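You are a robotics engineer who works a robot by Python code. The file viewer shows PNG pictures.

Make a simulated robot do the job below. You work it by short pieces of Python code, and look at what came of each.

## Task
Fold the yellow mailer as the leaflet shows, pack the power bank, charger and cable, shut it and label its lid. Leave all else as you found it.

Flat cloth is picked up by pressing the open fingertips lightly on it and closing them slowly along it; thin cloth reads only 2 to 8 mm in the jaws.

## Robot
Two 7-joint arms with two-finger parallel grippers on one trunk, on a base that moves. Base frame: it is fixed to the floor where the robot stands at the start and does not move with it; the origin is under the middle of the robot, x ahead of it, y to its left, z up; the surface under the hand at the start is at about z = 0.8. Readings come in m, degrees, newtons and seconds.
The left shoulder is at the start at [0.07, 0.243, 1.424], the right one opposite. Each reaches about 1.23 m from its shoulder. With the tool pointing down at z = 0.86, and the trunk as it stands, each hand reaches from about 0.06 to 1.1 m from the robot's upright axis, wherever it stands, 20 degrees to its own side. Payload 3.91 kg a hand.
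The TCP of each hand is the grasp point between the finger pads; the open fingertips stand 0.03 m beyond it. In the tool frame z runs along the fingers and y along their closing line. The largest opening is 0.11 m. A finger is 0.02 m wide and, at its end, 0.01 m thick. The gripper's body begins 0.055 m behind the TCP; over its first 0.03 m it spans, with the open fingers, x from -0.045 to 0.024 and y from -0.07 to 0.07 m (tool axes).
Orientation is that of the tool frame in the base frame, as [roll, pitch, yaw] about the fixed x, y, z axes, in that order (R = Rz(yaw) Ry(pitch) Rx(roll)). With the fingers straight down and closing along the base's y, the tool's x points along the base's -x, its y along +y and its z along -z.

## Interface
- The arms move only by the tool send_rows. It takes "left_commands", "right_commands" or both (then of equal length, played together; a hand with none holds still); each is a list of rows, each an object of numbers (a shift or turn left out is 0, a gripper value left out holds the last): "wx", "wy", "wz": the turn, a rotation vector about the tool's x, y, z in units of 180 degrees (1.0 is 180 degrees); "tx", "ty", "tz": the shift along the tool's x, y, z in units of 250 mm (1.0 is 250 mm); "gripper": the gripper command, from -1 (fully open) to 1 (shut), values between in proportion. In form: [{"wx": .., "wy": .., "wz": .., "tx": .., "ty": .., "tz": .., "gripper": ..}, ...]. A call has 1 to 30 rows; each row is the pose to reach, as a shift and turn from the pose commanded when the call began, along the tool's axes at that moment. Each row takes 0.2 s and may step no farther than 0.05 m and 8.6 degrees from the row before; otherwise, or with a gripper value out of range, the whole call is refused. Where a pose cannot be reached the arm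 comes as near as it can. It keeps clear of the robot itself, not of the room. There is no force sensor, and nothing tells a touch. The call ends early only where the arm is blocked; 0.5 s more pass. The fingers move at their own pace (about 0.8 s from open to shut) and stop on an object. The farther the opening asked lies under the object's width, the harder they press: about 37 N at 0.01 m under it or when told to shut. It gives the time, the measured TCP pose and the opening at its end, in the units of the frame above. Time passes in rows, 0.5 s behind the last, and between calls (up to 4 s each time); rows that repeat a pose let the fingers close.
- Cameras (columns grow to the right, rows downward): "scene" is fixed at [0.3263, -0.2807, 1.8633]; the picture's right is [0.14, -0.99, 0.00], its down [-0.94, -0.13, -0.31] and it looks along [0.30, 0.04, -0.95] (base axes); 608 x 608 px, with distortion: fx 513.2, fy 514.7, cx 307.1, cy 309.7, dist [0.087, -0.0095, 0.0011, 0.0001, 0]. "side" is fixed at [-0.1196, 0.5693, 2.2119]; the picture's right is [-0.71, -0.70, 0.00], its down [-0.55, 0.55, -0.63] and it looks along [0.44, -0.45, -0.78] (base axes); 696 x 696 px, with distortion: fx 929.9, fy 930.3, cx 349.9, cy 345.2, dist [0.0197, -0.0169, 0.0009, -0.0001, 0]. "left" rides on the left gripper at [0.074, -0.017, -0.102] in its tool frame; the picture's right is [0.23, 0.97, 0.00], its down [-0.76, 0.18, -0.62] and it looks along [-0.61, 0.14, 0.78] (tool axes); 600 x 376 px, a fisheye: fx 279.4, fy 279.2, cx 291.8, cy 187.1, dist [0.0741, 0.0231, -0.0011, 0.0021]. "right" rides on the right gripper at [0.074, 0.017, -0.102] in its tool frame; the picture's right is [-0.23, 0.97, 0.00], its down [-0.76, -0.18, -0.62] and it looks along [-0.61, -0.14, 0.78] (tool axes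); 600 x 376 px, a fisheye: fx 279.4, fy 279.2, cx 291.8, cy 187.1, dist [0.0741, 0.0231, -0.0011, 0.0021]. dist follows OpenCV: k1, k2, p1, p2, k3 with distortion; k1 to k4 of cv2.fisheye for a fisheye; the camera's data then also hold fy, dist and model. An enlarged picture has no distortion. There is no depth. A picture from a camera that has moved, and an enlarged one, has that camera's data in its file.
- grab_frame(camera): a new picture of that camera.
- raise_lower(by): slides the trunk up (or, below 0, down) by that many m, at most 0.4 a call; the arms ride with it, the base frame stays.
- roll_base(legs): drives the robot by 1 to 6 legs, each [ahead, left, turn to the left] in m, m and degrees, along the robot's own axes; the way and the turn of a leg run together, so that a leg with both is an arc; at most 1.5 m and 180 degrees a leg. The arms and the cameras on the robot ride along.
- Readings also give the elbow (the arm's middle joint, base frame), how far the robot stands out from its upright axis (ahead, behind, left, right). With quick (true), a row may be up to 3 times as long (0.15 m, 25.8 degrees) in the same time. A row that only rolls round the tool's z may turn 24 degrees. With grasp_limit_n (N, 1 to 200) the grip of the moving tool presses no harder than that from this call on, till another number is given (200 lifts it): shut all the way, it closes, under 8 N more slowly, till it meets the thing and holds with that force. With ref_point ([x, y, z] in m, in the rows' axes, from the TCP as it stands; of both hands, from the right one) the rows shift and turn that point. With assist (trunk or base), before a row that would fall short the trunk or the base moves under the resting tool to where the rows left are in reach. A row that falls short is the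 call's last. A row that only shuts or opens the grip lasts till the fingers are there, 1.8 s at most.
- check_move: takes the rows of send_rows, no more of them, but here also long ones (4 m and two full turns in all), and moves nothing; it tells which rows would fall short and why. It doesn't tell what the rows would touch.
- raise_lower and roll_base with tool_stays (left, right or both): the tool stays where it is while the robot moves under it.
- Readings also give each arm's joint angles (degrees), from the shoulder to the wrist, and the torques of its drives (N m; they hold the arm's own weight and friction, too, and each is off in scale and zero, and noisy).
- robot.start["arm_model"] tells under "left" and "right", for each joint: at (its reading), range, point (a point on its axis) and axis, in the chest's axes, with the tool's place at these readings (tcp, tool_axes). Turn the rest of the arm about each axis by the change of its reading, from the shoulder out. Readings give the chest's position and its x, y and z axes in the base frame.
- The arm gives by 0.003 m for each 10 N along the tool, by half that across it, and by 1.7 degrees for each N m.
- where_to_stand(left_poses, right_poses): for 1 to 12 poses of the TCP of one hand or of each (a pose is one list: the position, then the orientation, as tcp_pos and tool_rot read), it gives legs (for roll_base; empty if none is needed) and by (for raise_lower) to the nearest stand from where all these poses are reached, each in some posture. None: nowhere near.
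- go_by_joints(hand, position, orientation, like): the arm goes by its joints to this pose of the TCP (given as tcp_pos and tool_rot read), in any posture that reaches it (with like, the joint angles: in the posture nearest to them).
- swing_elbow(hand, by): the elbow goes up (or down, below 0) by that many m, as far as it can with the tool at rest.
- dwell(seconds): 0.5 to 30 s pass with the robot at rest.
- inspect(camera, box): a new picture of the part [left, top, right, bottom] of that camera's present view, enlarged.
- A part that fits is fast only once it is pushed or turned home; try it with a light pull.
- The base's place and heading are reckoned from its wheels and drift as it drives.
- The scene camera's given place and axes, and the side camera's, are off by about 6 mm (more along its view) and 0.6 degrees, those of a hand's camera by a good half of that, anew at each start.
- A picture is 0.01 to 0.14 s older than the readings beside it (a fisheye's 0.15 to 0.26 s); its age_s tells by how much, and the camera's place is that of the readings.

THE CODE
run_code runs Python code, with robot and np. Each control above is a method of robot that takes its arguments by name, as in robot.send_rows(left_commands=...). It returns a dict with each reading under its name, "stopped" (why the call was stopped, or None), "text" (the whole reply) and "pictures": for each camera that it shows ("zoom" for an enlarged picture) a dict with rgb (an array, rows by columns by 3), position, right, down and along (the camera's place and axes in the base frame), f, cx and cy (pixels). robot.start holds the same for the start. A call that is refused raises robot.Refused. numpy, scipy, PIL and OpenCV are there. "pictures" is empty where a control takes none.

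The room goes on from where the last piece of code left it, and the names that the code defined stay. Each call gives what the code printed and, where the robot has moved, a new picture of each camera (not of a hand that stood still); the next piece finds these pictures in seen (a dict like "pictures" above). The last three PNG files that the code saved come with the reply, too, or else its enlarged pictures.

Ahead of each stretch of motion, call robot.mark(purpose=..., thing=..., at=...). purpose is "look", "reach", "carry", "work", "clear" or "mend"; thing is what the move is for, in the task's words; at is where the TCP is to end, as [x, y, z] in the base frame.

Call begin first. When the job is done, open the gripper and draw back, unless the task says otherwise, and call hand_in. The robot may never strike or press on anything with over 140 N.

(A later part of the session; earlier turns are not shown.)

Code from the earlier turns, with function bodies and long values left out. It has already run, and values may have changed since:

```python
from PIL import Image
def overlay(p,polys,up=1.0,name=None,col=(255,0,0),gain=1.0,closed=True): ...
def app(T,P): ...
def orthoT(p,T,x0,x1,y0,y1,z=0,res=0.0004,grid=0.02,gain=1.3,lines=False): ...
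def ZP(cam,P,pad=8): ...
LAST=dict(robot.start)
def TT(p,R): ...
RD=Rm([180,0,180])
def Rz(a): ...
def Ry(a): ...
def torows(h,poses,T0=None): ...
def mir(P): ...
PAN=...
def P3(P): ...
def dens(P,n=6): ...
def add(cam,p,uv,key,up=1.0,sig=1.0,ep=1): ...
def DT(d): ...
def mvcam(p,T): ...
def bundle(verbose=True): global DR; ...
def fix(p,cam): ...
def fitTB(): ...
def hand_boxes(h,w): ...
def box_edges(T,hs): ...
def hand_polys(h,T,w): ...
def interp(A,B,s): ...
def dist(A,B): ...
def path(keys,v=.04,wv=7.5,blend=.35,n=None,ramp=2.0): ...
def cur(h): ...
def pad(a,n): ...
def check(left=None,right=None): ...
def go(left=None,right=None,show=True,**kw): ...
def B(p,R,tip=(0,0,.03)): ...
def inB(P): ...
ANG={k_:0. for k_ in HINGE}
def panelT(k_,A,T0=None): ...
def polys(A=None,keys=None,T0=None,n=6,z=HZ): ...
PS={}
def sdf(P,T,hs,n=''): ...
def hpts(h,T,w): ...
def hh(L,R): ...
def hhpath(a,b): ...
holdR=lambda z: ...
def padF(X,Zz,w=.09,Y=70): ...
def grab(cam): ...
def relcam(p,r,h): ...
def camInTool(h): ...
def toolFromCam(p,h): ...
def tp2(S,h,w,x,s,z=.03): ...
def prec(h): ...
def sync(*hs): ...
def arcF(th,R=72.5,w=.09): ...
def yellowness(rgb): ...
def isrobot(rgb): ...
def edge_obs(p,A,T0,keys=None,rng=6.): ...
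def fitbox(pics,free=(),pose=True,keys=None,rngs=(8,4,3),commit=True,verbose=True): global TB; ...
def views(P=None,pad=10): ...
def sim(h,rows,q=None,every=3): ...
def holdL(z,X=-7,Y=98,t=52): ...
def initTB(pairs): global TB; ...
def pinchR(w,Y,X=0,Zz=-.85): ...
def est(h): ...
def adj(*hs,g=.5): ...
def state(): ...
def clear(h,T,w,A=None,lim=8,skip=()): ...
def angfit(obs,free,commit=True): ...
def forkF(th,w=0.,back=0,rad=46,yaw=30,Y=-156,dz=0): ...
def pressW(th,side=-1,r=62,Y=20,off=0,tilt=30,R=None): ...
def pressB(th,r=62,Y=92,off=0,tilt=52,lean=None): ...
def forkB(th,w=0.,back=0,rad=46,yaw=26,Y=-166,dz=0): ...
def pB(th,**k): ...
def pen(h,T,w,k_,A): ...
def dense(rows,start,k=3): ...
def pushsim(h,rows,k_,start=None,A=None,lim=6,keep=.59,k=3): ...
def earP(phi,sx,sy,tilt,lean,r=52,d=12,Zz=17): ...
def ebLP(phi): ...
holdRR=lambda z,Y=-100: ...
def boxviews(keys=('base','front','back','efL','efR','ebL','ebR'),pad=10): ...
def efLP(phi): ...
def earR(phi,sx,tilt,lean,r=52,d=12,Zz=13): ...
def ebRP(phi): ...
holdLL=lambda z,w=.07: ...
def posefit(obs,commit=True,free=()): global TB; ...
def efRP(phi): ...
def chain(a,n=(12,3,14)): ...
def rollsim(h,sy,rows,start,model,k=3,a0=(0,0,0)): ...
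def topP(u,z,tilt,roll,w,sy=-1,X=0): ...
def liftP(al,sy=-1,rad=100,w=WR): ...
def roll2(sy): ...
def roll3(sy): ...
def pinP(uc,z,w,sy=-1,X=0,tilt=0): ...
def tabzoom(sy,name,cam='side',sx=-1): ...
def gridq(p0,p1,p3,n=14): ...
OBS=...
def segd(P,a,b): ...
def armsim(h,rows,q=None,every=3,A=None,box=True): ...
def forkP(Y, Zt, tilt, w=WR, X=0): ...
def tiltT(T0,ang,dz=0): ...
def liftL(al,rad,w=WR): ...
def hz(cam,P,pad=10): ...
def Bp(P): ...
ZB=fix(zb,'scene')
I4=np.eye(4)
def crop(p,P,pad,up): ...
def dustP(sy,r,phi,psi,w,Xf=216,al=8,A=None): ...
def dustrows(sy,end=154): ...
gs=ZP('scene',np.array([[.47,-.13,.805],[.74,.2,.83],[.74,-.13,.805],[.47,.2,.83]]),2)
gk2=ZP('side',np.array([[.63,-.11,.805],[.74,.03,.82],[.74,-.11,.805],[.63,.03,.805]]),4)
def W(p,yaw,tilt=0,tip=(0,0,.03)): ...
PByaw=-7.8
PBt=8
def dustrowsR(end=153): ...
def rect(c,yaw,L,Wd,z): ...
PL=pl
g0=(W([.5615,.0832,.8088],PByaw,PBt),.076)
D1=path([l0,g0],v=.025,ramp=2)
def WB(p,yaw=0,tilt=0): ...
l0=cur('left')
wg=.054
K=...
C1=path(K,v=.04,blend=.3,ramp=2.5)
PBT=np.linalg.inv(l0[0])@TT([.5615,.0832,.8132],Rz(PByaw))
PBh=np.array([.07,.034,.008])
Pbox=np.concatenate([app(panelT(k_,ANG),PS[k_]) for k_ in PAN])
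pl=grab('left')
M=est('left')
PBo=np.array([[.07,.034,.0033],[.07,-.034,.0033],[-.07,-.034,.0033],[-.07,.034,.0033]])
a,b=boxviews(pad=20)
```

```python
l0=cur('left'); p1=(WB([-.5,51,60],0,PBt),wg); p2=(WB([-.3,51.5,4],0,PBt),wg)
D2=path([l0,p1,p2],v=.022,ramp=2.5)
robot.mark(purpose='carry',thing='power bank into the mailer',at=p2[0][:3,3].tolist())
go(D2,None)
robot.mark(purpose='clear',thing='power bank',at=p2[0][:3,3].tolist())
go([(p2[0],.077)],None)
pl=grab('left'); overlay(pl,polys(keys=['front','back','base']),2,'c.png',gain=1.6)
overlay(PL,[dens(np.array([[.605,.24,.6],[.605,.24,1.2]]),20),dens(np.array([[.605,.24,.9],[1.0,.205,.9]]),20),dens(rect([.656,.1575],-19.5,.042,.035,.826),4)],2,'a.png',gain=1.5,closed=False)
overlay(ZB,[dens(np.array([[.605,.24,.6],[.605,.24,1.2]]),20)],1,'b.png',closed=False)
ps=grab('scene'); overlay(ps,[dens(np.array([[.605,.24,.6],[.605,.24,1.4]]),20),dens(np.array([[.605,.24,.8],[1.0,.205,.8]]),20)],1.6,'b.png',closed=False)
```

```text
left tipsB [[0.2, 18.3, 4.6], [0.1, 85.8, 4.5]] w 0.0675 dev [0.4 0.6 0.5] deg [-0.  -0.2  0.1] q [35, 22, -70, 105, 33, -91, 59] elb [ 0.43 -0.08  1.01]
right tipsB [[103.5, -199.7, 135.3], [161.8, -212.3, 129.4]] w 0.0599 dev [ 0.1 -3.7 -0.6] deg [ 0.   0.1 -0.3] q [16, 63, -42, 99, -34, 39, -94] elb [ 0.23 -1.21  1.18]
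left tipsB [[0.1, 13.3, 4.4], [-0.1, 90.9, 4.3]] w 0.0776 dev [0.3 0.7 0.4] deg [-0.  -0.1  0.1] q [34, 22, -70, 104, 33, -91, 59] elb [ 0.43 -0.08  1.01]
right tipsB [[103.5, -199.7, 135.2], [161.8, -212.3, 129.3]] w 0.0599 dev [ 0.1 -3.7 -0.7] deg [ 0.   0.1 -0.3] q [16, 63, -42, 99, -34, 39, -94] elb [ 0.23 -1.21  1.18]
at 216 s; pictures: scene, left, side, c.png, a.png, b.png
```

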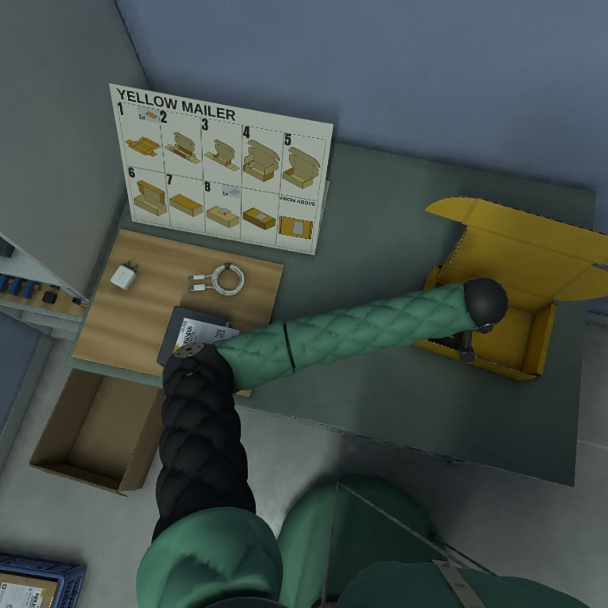

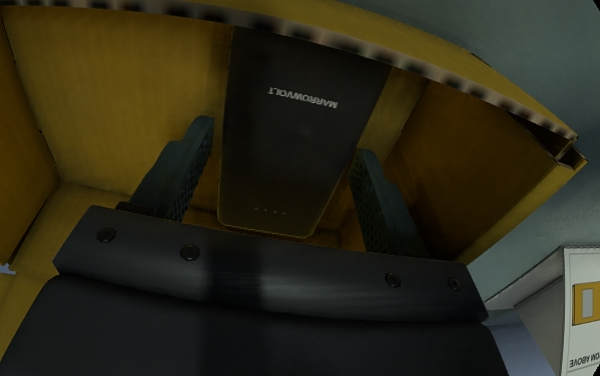

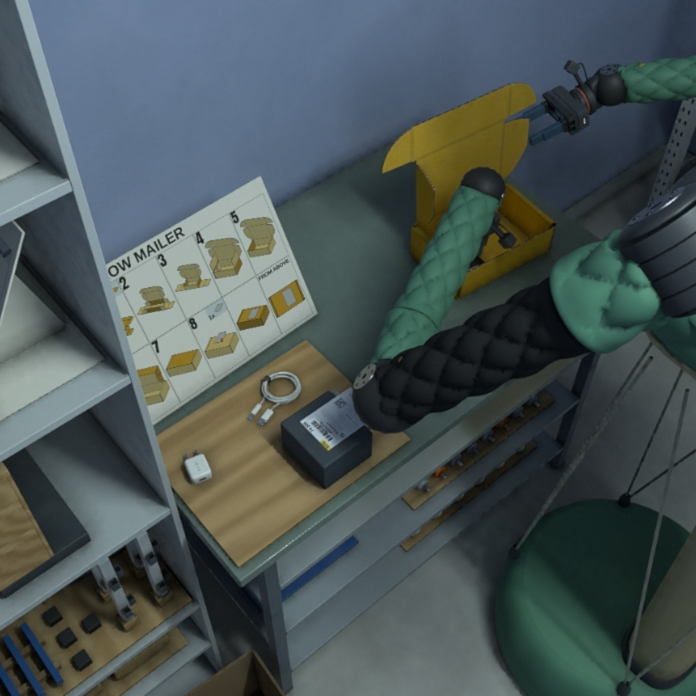

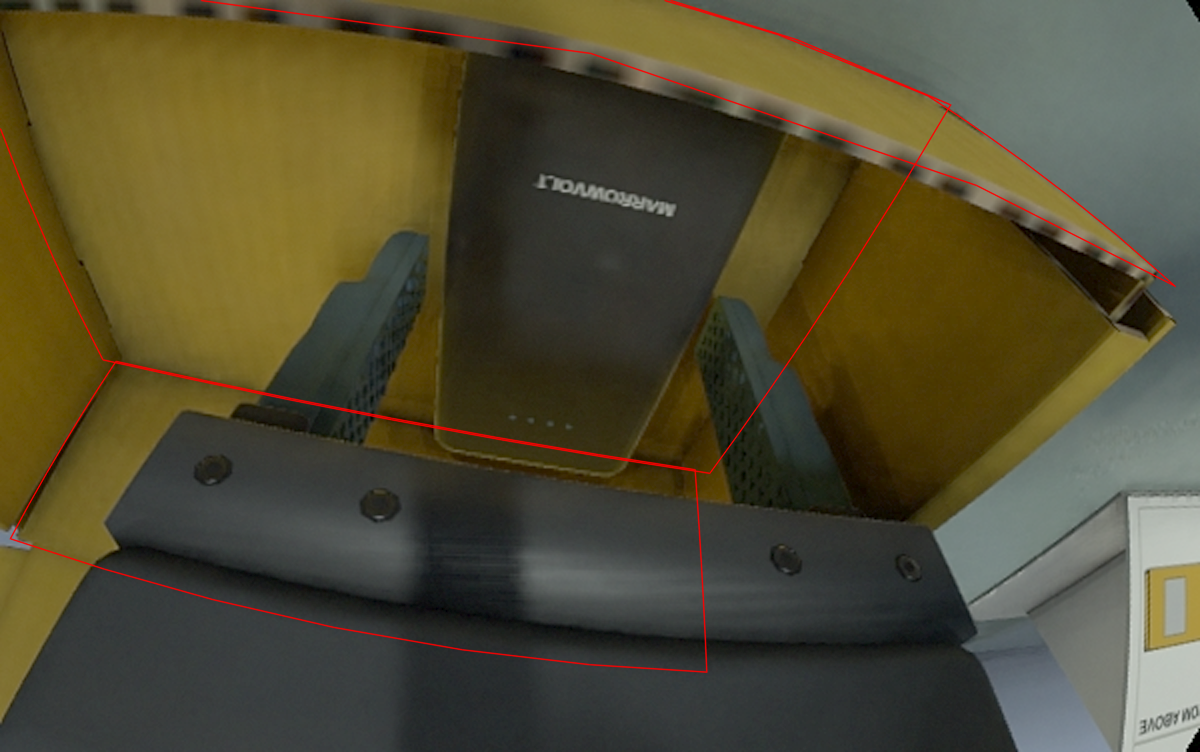

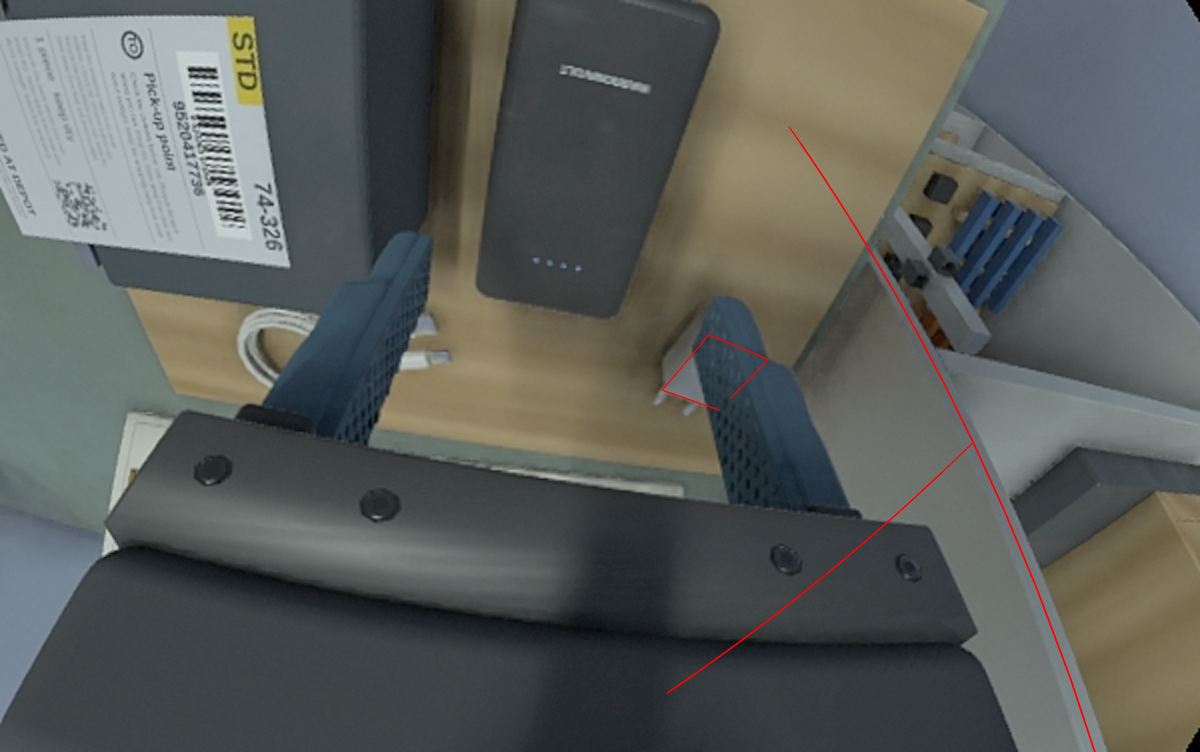

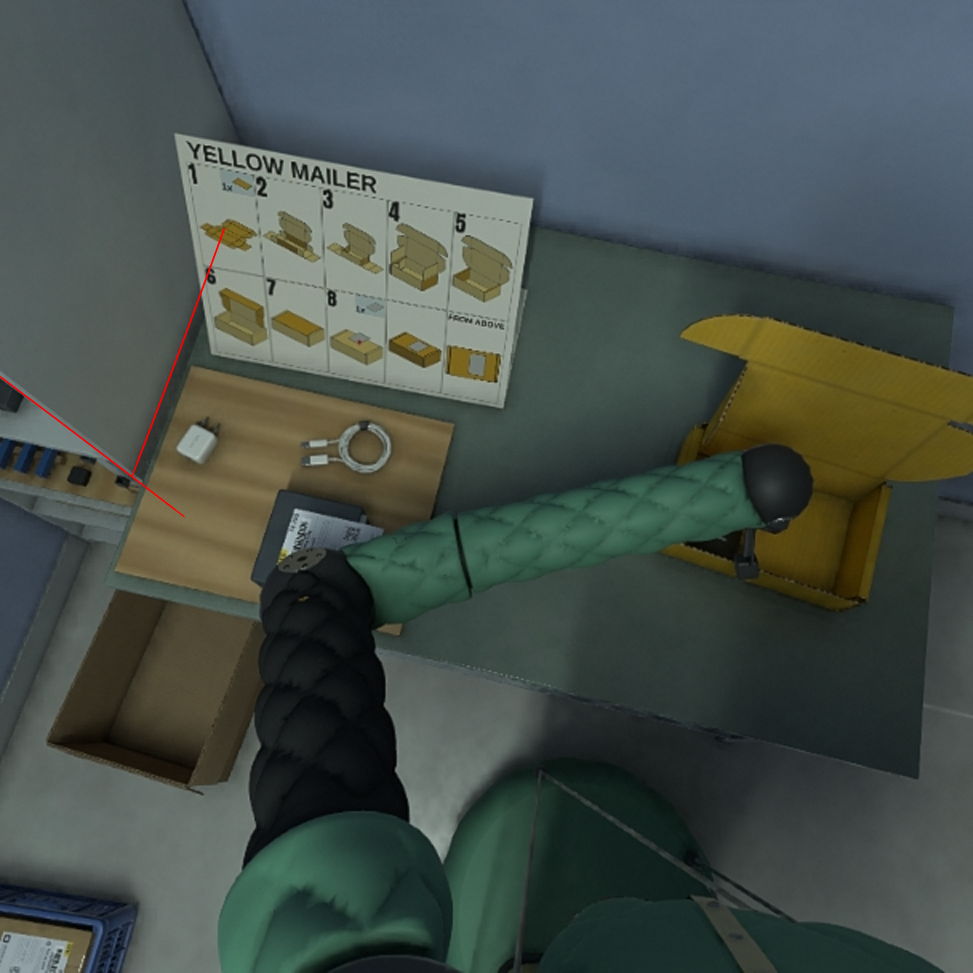

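```python
OBS['shelf']=np.concatenate([gridq((.603,.239,.80),(1.0,.204,.80),(.603,.239,1.6),30),np.c_[np.full(200,.603),np.full(200,.239),np.linspace(.7,1.8,200)]])
CHc=np.array([.6560,.1575]); CHyaw=-19.5
l0=cur('left')
K=[l0,(WB([-2,51,100],0,PBt),.077),(WB([-62,100,122],0,6),.065),(W([.625,.09,.925],-17,0),.055),(W([*CHc,.872],CHyaw,0),.052)]
T1=path(K,v=.044,blend=.35,ramp=2)
g0=(W([*CHc,.8095],CHyaw,0),.052)
armsim('left',T1+[g0],every=2)
print(len(T1))
for i,(T,w) in enumerate(dense(T1,l0,2)):
    c=clear('left',T,w,ANG,10)
    if c: print(i/2,c)
check(T1+[g0])
```

```text
0 [35, 22, -69, 104, 34, -92, 58] e0.000 elb [ 0.44 -0.09  1.01] minz 16 {'box': 38}
2 [38, 22, -67, 110, 37, -99, 60] e0.000 elb [ 0.46 -0.08  1.03] minz 92 {}
4 [36, 30, -64, 119, 41, -102, 61] e0.000 elb [ 0.43 -0.01  1.04] minz 120 {}
6 [34, 39, -61, 123, 45, -99, 56] e0.000 elb [0.39 0.06 1.07] minz 123 {}
8 [33, 48, -58, 125, 49, -94, 50] e0.000 elb [0.35 0.13 1.11] minz 124 {}
10 [31, 57, -55, 124, 54, -88, 43] e0.000 elb [0.31 0.19 1.16] minz 124 {}
12 [29, 66, -53, 122, 59, -82, 35] e0.000 elb [0.27 0.23 1.22] minz 124 {}
14 [27, 73, -52, 118, 64, -76, 26] e0.000 elb [0.23 0.26 1.27] minz 124 {'disp': 49}
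16 [26, 78, -51, 112, 70, -71, 16] e0.000 elb [0.21 0.27 1.31] minz 120 {'disp': 45}
18 [25, 79, -51, 103, 74, -68, 5] e0.000 elb [0.21 0.27 1.31] minz 97 {'shelf': 45}
20 [25, 77, -51, 97, 74, -67, -1] e0.000 elb [0.21 0.27 1.3 ] minz 72 {'shelf': 16}
21 [24, 73, -53, 92, 72, -64, -2] e0.000 elb [0.22 0.26 1.26] minz 9 {'shelf': 17}
21
0.0 ['base/tip-1 8.2', 'topL/car+1 7.3', 'inL/car+1 7.3']
0.5 ['topL/fin+1 8.3', 'inL/fin+1 8.3']
1.0 ['topL/fin+1 8.4', 'inL/fin+1 8.4']
1.5 ['topL/fin+1 8.5', 'inL/fin+1 8.5']
check: every row is in reach
at 216 s; pictures: scene, side
```

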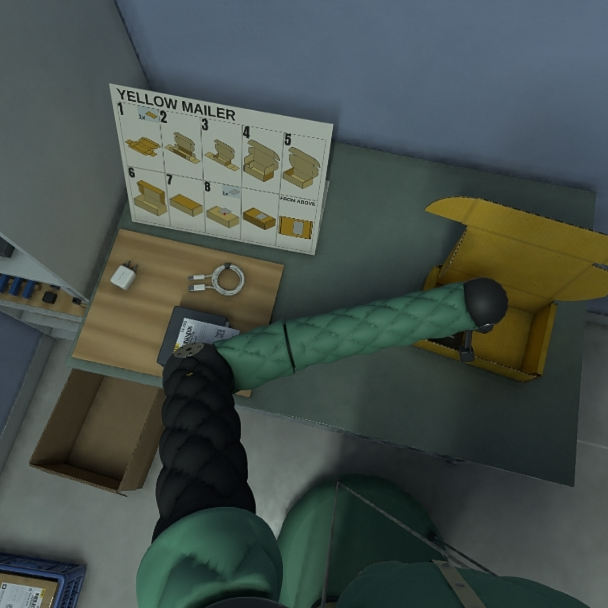

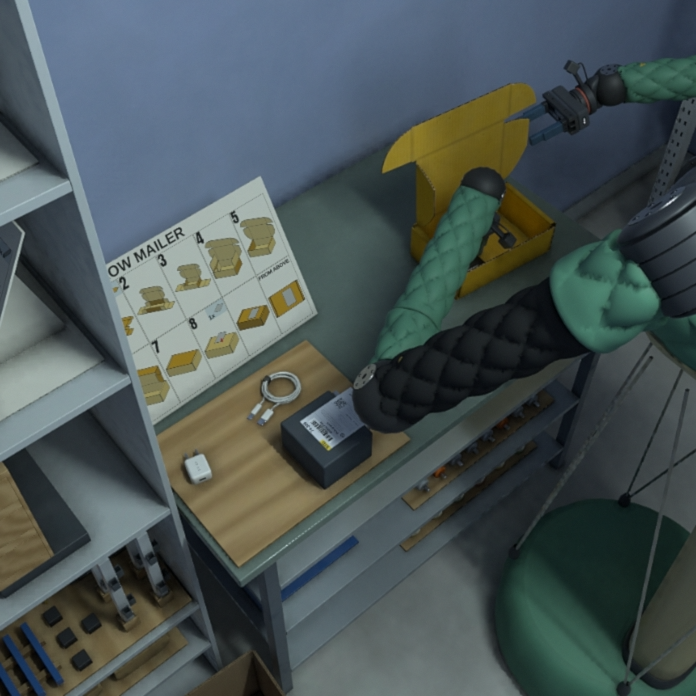

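```python
K[-1]=(W([.652,.146,.880],CHyaw,0),.055)
T1=path(K,v=.044,blend=.35,ramp=2.5)
robot.mark(purpose='reach',thing='charger',at=T1[-1][0][:3,3].tolist())
go(T1,None)
pl=grab('left'); overlay(pl,[dens(rect(CHc,-19.5,.042,.035,.826),4)],2,'c.png',gain=1.3)
sh=ZP('scene',np.array([[.55,.1,1.1],[.7,.26,1.1],[.65,.15,.8]]),15); overlay(sh,[],1.3,'a.png',gain=1.3)
a,b=boxviews(pad=8); overlay(a,[],1.3,'b.png',gain=1.5)
armsim('left',[(W([*CHc,z],CHyaw,0),.055) for z in(.86,.81)],every=1)
```

```text
left tipsB [[-148.6, 707.6, 78.6], [-140.4, 762.6, 78.6]] w 0.0556 dev [-0.5  0.2  1.1] deg [ 0.   0.2 -0.1] q [26, 79, -52, 100, 74, -66, 1] elb [0.21 0.27 1.31]
right tipsB [[102.6, -197.2, 136.2], [160.8, -209.9, 130.4]] w 0.0599 dev [-0.9 -1.3  0.4] deg [ 0.  -0.  -0.3] q [16, 63, -42, 98, -34, 39, -94] elb [ 0.23 -1.21  1.17]
0 [26, 76, -53, 97, 73, -66, 0] e0.000 elb [0.22 0.27 1.29] minz 60 {'shelf': 15}
1 [25, 73, -54, 93, 71, -64, -1] e0.000 elb [0.22 0.26 1.26] minz 10 {'shelf': 16}
at 222 s; pictures: scene, left, side, c.png, a.png, b.png
```

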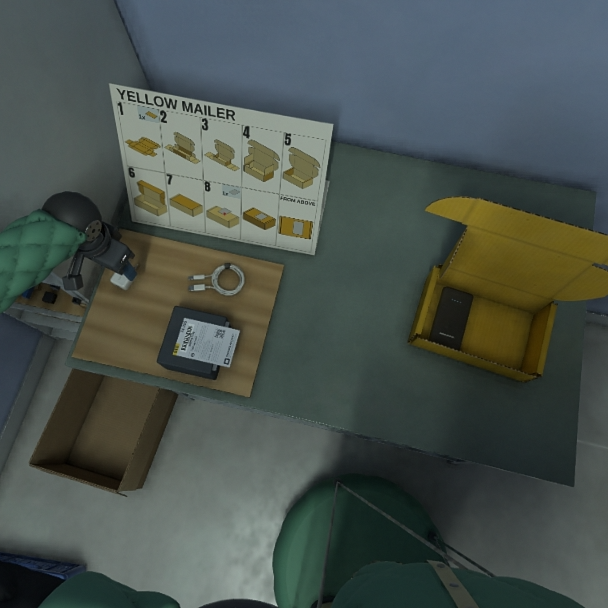

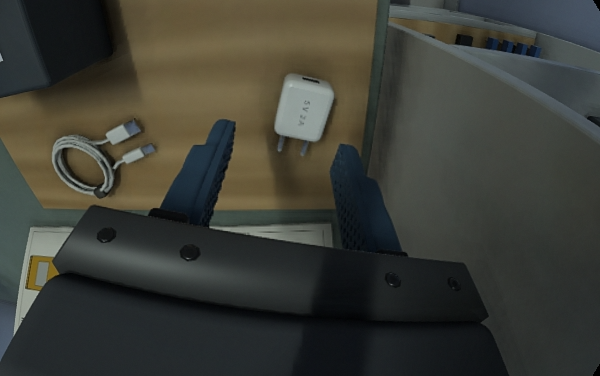

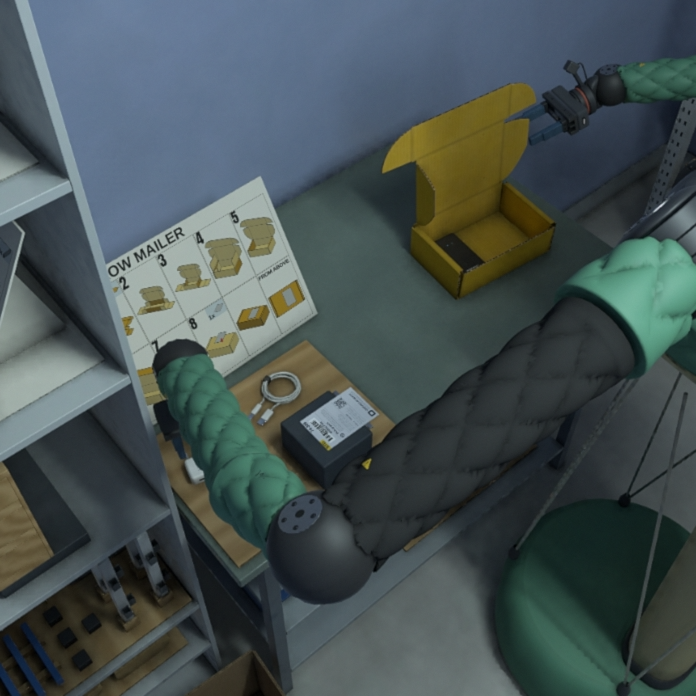

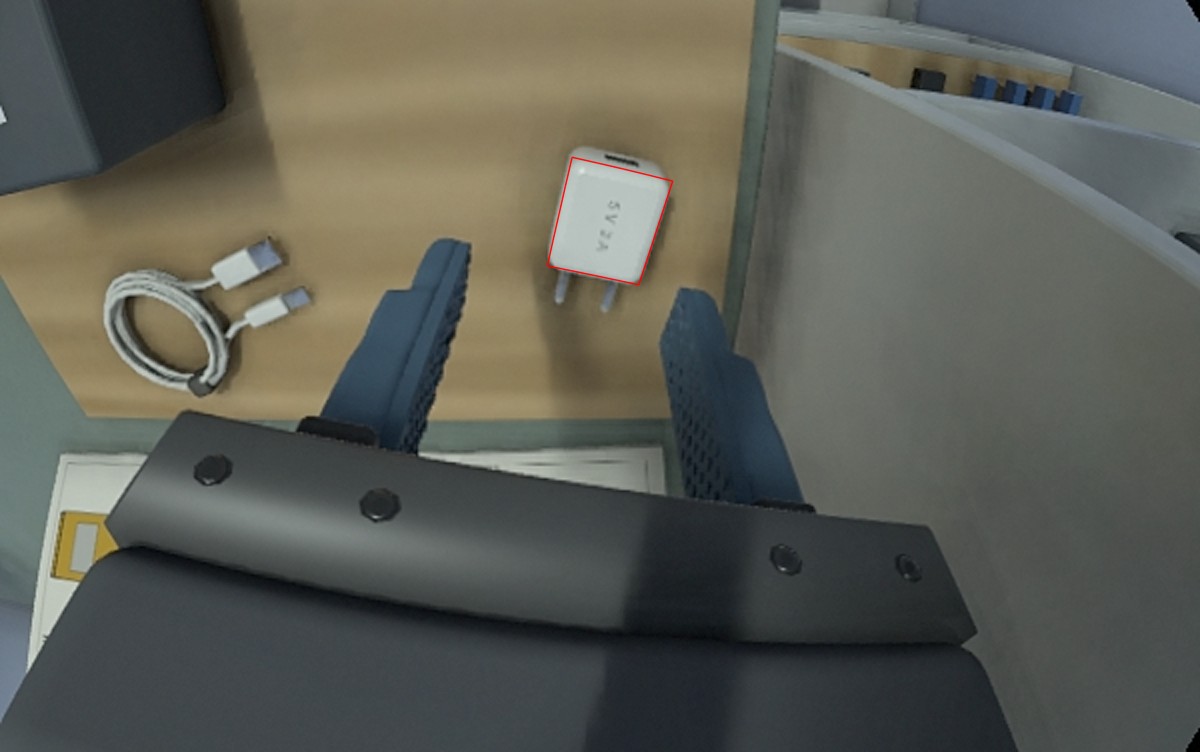

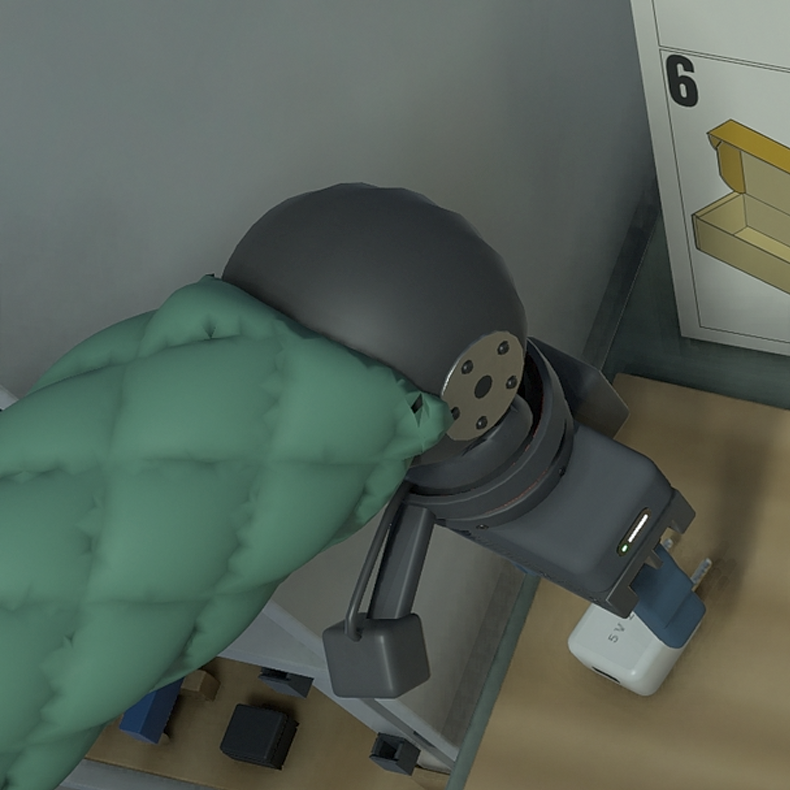

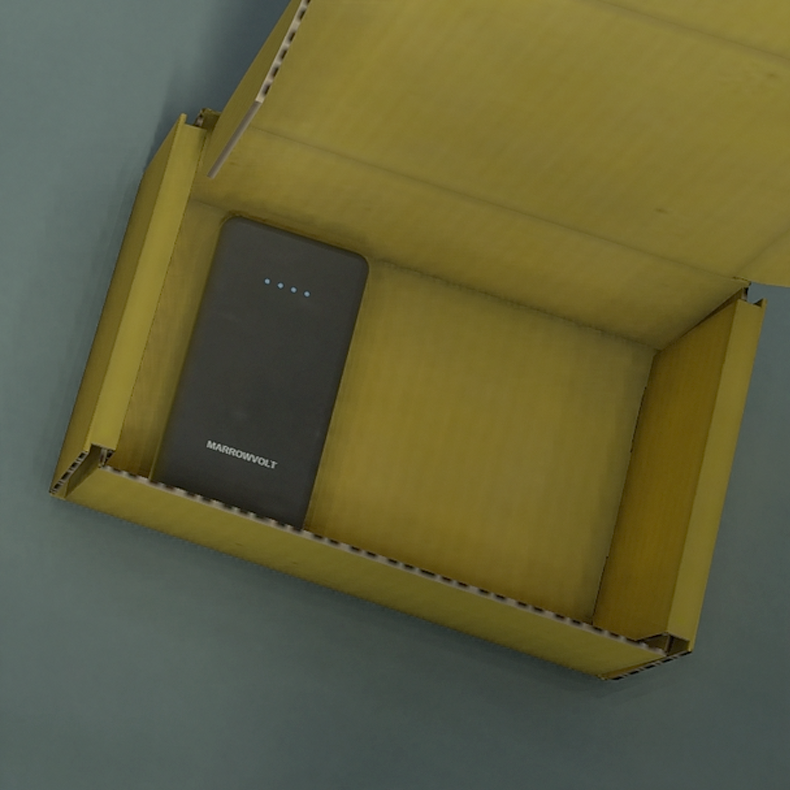

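```python
PL2=pl
l0=cur('left'); g0=(W([.6563,.157,.8085],CHyaw,0),.052)
D1=path([l0,(W([.656,.1565,.848],CHyaw,0),.054),g0],v=.022,ramp=1.5)
robot.mark(purpose='reach',thing='charger',at=g0[0][:3,3].tolist())
go(D1+[(g0[0],.026)],None)
l0=cur('left'); wg=.026
K=[l0,(W([.650,.145,.905],CHyaw,0),wg),(W([.625,.06,.93],-18,0),wg),(WB([-62,130,120]),wg),(WB([-30,10,108]),wg),(WB([25,-69,92]),wg),(WB([26,-70.5,4]),wg)]
C2=path(K,v=.042,blend=.35,ramp=2.5)
for i,(T,w) in enumerate(dense(C2,l0,2)):
    c=clear('left',T,.04,ANG,12)
    if c: print(i/2,c)
armsim('left',[(T,.036) for T,w in C2],every=2); print(len(C2))
```

```text
left tipsB [[-143.6, 729.1, 8.0], [-138.5, 763.5, 7.9]] w 0.0348 dev [ 0.7 -0.1  2. ] deg [-0.1 -0.1 -0. ] q [24, 74, -53, 94, 72, -63, -1] elb [0.22 0.26 1.27]
right tipsB [[102.7, -197.3, 136.1], [160.9, -210.0, 130.3]] w 0.0599 dev [-0.7 -1.3  0.3] deg [ 0.  -0.  -0.3] q [16, 63, -42, 98, -34, 39, -94] elb [ 0.23 -1.21  1.17]
24.0 ['topR/fin-1 10.0', 'inR/fin-1 10.0']
24.5 ['topR/fin-1 8.3', 'inR/fin-1 8.3']
25.0 ['topR/fin-1 8.1', 'inR/fin-1 8.1']
25.5 ['topR/fin-1 7.9', 'inR/fin-1 7.9']
26.0 ['base/tip+1 8.1', 'topR/car-1 6.9', 'inR/car-1 6.9']
26.5 ['base/tip+1 4.0', 'outR/body 10.7', 'topR/car-1 6.7', 'inR/car-1 6.7']
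0 [24, 74, -53, 94, 71, -64, -1] e0.000 elb [0.22 0.27 1.26] minz 17 {'shelf': 18}
2 [26, 78, -52, 100, 73, -68, 1] e0.000 elb [0.21 0.28 1.3 ] minz 81 {'shelf': 24}
4 [27, 79, -51, 109, 72, -71, 11] e0.000 elb [0.21 0.28 1.32] minz 122 {}
6 [28, 75, -52, 115, 68, -76, 20] e0.000 elb [0.23 0.27 1.29] minz 128 {}
8 [29, 69, -53, 119, 63, -81, 29] e0.000 elb [0.26 0.25 1.24] minz 128 {}
10 [31, 62, -54, 122, 59, -87, 37] e0.000 elb [0.29 0.22 1.19] minz 127 {}
12 [33, 53, -57, 123, 56, -93, 45] e0.000 elb [0.33 0.17 1.14] minz 126 {}
14 [35, 45, -59, 122, 52, -98, 51] e0.000 elb [0.37 0.11 1.1 ] minz 124 {}
16 [36, 36, -62, 120, 49, -102, 57] e0.000 elb [0.41 0.05 1.06] minz 123 {}
18 [38, 27, -65, 116, 47, -105, 61] e0.000 elb [ 0.44 -0.03  1.04] minz 120 {}
20 [39, 19, -67, 110, 45, -105, 63] e0.000 elb [ 0.47 -0.1   1.02] minz 112 {}
22 [41, 11, -69, 101, 43, -104, 63] e0.000 elb [ 0.49 -0.18  1.03] minz 100 {}
24 [40, 8, -71, 92, 40, -98, 61] e0.000 elb [ 0.48 -0.21  1.02] minz 39 {'box': 25}
26 [39, 7, -72, 89, 39, -95, 60] e0.000 elb [ 0.48 -0.21  1.01] minz 6 {'box': 21}
27
at 224 s; pictures: scene, left, side
```

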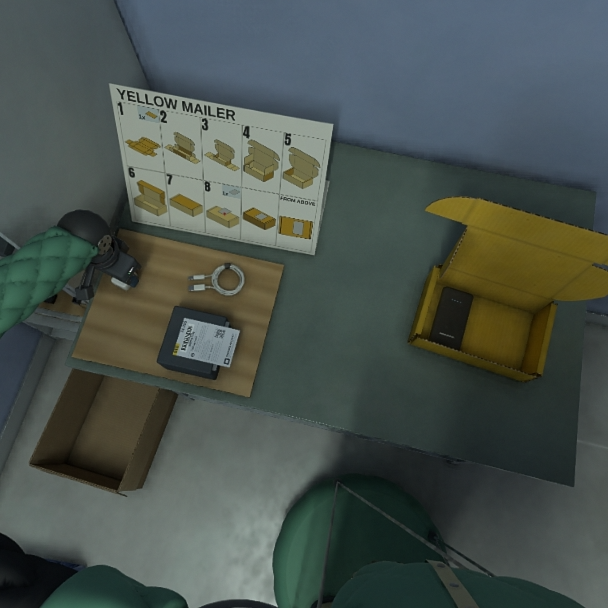

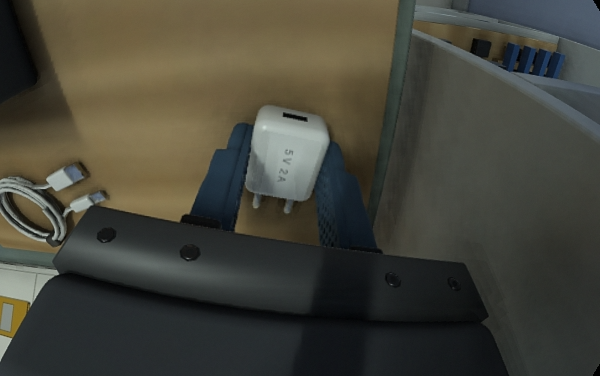

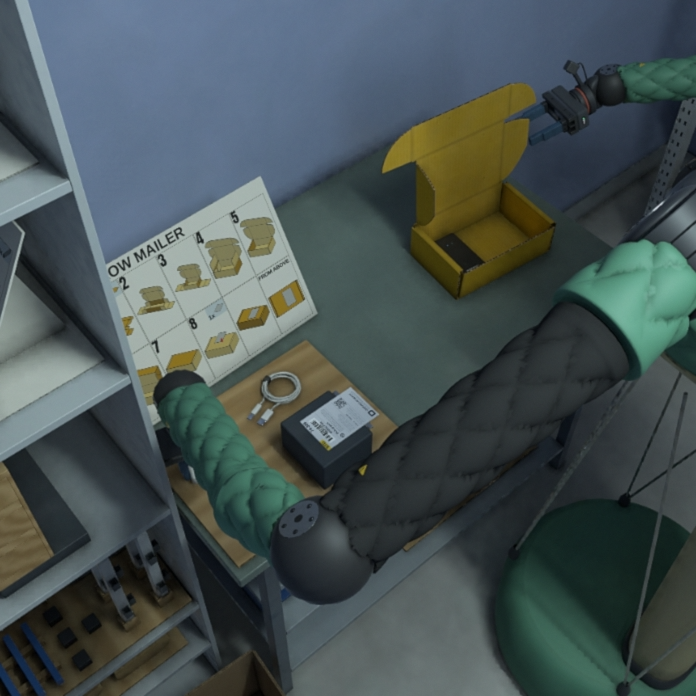

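```python
K[-1]=(WB([26,-70.5,4.5]),wg)
C2=path(K[:-1]+[(WB([26,-70.3,30]),wg)],v=.042,blend=.35,ramp=1.5)+[(WB([26,-70.5,z]),wg) for z in(16,8,4.5)]
robot.mark(purpose='carry',thing='charger into the mailer',at=C2[-1][0][:3,3].tolist())
go(C2,None)
robot.mark(purpose='clear',thing='charger',at=C2[-1][0][:3,3].tolist())
go([(C2[-1][0],.043)],None)
pl=grab('left'); overlay(pl,polys(keys=['front','back','base']),2,'c.png',gain=1.6)
kc=np.array([.6858,-.064]); th=np.linspace(0,2*np.pi,40)
ring=lambda c,r,z: np.c_[c[0]+r*np.cos(th),c[1]+r*np.sin(th),np.full(40,z)]
overlay(PL2,[ring(kc,.0355,.811)],2,'a.png',gain=1.3)
o=[orthoT(p,I4,.63,.74,-.11,.04,z=.811,res=.00035,grid=.02,gain=1.3) for p in(PL2,gk2,gs)]; Image.fromarray(np.hstack(o)).save('b.png')
```

```text
left tipsB [[27.2, -88.2, 5.9], [27.3, -53.4, 6.0]] w 0.0348 dev [ 1.2 -0.4  1.5] deg [ 0.2 -0.1 -0.1] q [41, 9, -74, 91, 41, -94, 62] elb [ 0.49 -0.2   1.02]
right tipsB [[103.8, -199.8, 136.0], [162.0, -212.4, 130.1]] w 0.0599 dev [ 0.4 -3.8  0.1] deg [ 0.1  0.1 -0.2] q [16, 63, -42, 99, -34, 39, -94] elb [ 0.22 -1.21  1.18]
left tipsB [[27.3, -92.2, 5.2], [27.0, -49.4, 5.3]] w 0.0428 dev [ 1.1 -0.4  0.8] deg [ 0.2 -0.   0.3] q [41, 9, -74, 91, 41, -94, 62] elb [ 0.49 -0.2   1.02]
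right tipsB [[103.8, -199.9, 136.0], [162.1, -212.5, 130.0]] w 0.0599 dev [ 0.4 -3.9  0.1] deg [ 0.1  0.1 -0.2] q [16, 63, -42, 99, -34, 39, -94] elb [ 0.22 -1.21  1.18]
at 231 s; pictures: scene, left, side, c.png, a.png, b.png
```

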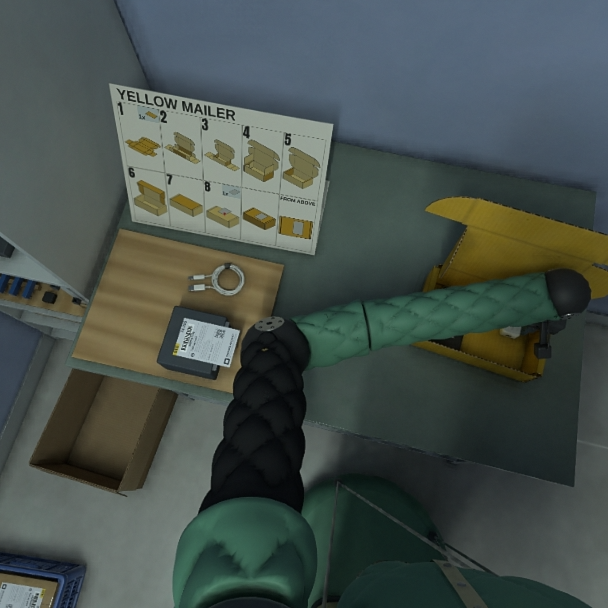

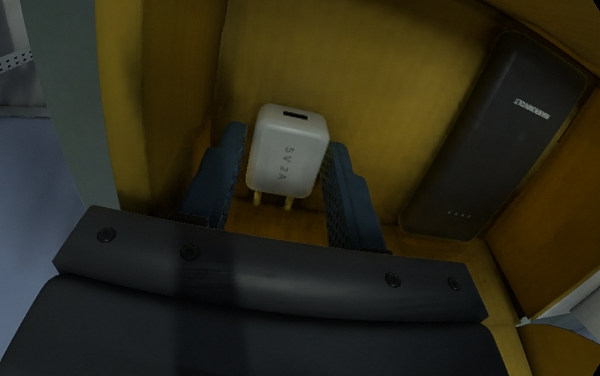

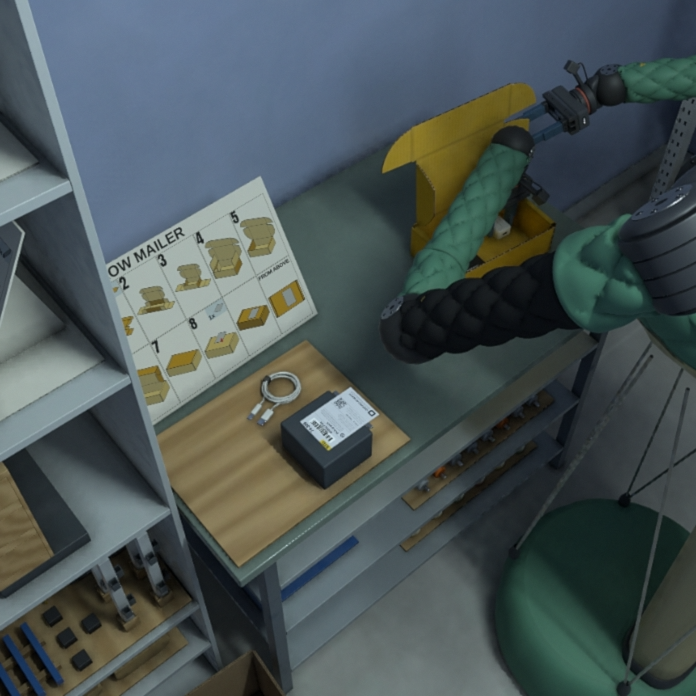

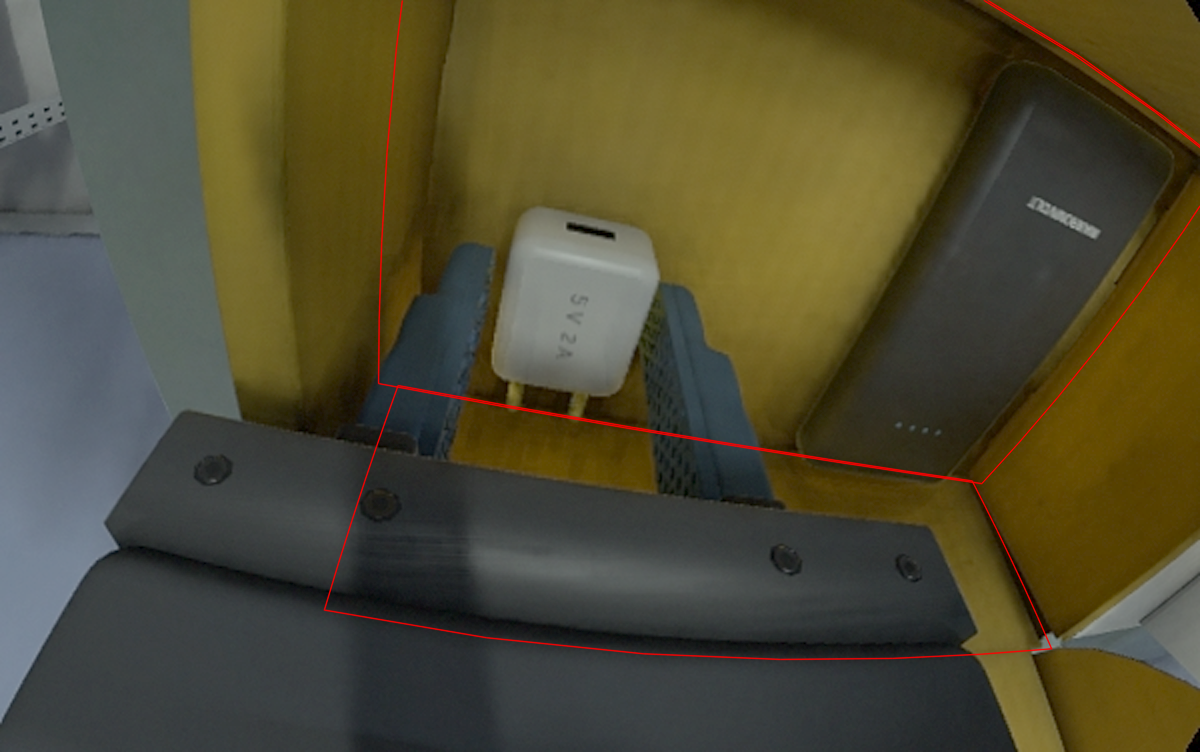

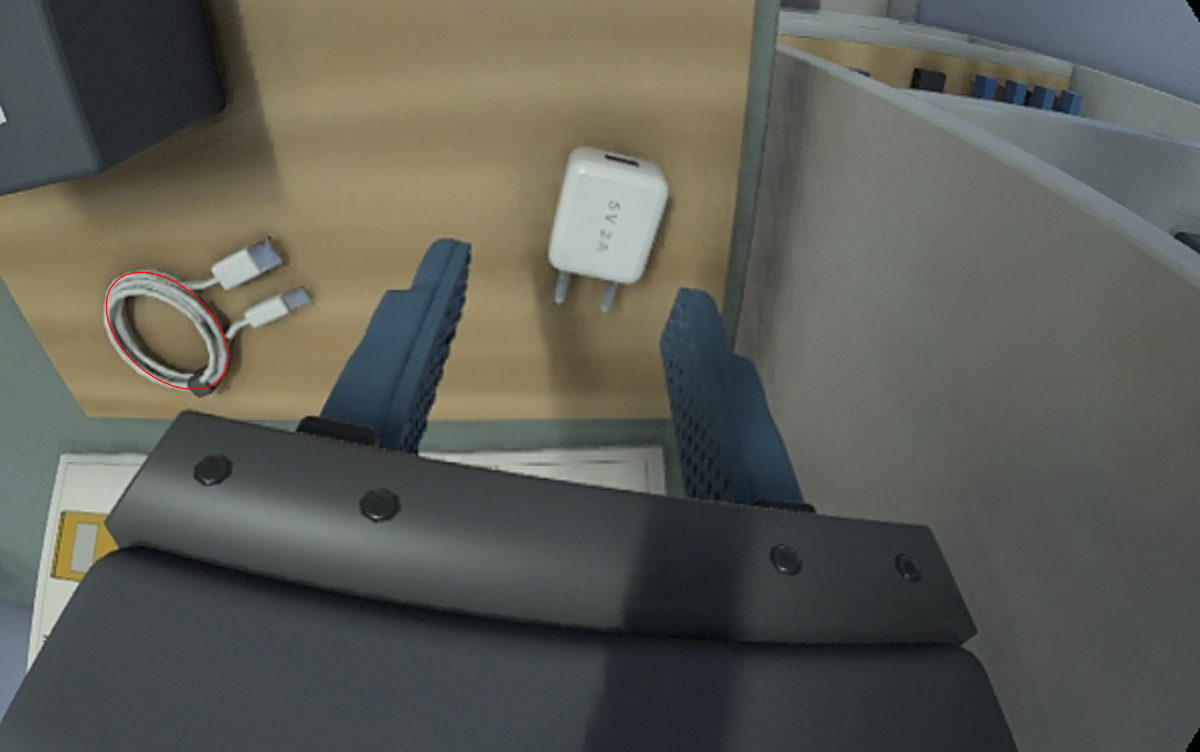

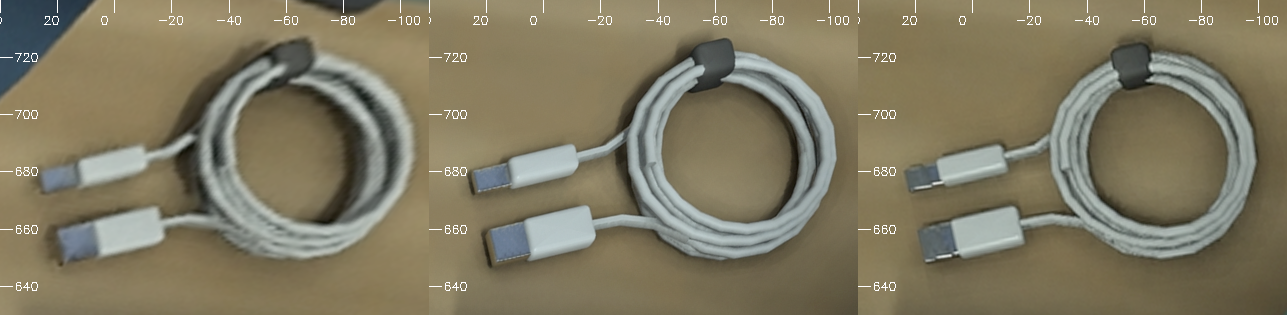

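```python
KC=np.array([.686,-.0635]); Kyaw=77
l0=cur('left')
K=[l0,(WB([25,-68,100]),.045),(WB([-35,15,112],10),.06),(WB([-62,140,118],28),.075),(W([.682,-.09,.905],70),.086),(W([*KC,.862],Kyaw),.086)]
T2=path(K,v=.042,wv=8,blend=.35,ramp=2)
for i,(T,w) in enumerate(dense(T2,l0,2)):
    c=clear('left',T,w,ANG,12)
    if c: print(i/2,c)
    assert not clear('left',T,w,ANG,4)
armsim('left',T2+[(W([*KC,.807],Kyaw),.086)],every=3); print(len(T2))
robot.mark(purpose='reach',thing='cable',at=T2[-1][0][:3,3].tolist())
go(T2,None)
pl=grab('left'); overlay(pl,[ring(KC,.0355,.811)],2,'c.png',gain=1.3)
a,b=boxviews(pad=8); overlay(a,[],1.3,'b.png',gain=1.5)
```

```text
0.0 ['base/tip+1 9.6', 'topR/car-1 5.7', 'inR/car-1 5.7']
0.5 ['topR/fin-1 6.4', 'inR/fin-1 6.4']
1.0 ['topR/fin-1 6.6', 'inR/fin-1 6.6']
1.5 ['topR/fin-1 6.9', 'inR/fin-1 6.9']
0 [41, 9, -74, 91, 42, -95, 62] e0.000 elb [ 0.49 -0.21  1.03] minz 17 {'box': 22}
3 [42, 12, -70, 102, 45, -103, 68] e0.000 elb [ 0.5  -0.17  1.04] minz 107 {}
6 [37, 24, -65, 114, 45, -105, 80] e0.000 elb [ 0.45 -0.07  1.03] minz 117 {}
9 [32, 34, -57, 119, 47, -104, 89] e0.000 elb [0.39 0.03 1.04] minz 118 {}
12 [27, 44, -48, 119, 50, -100, 96] e0.000 elb [0.34 0.1  1.07] minz 113 {}
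15 [22, 52, -40, 115, 53, -95, 103] e0.000 elb [0.29 0.16 1.11] minz 107 {}
18 [17, 56, -34, 108, 55, -88, 109] e0.000 elb [0.25 0.18 1.13] minz 71 {}
20 [15, 53, -36, 102, 52, -84, 108] e0.000 elb [0.25 0.17 1.1 ] minz 7 {'leaf': 45}
20
left tipsB [[-28.0, 535.4, 61.5], [-114.1, 538.5, 61.4]] w 0.0861 dev [-0.9  1.1  1.9] deg [-0.1 -0.  -0.2] q [23, 61, -44, 108, 59, -82, 114] elb [0.26 0.21 1.17]
right tipsB [[103.1, -198.1, 135.4], [161.4, -210.8, 129.4]] w 0.0599 dev [-0.3 -2.2 -0.5] deg [ 0.   0.1 -0.3] q [16, 63, -42, 98, -34, 40, -94] elb [ 0.23 -1.21  1.18]
at 236 s; pictures: scene, left, side, c.png, b.png
```

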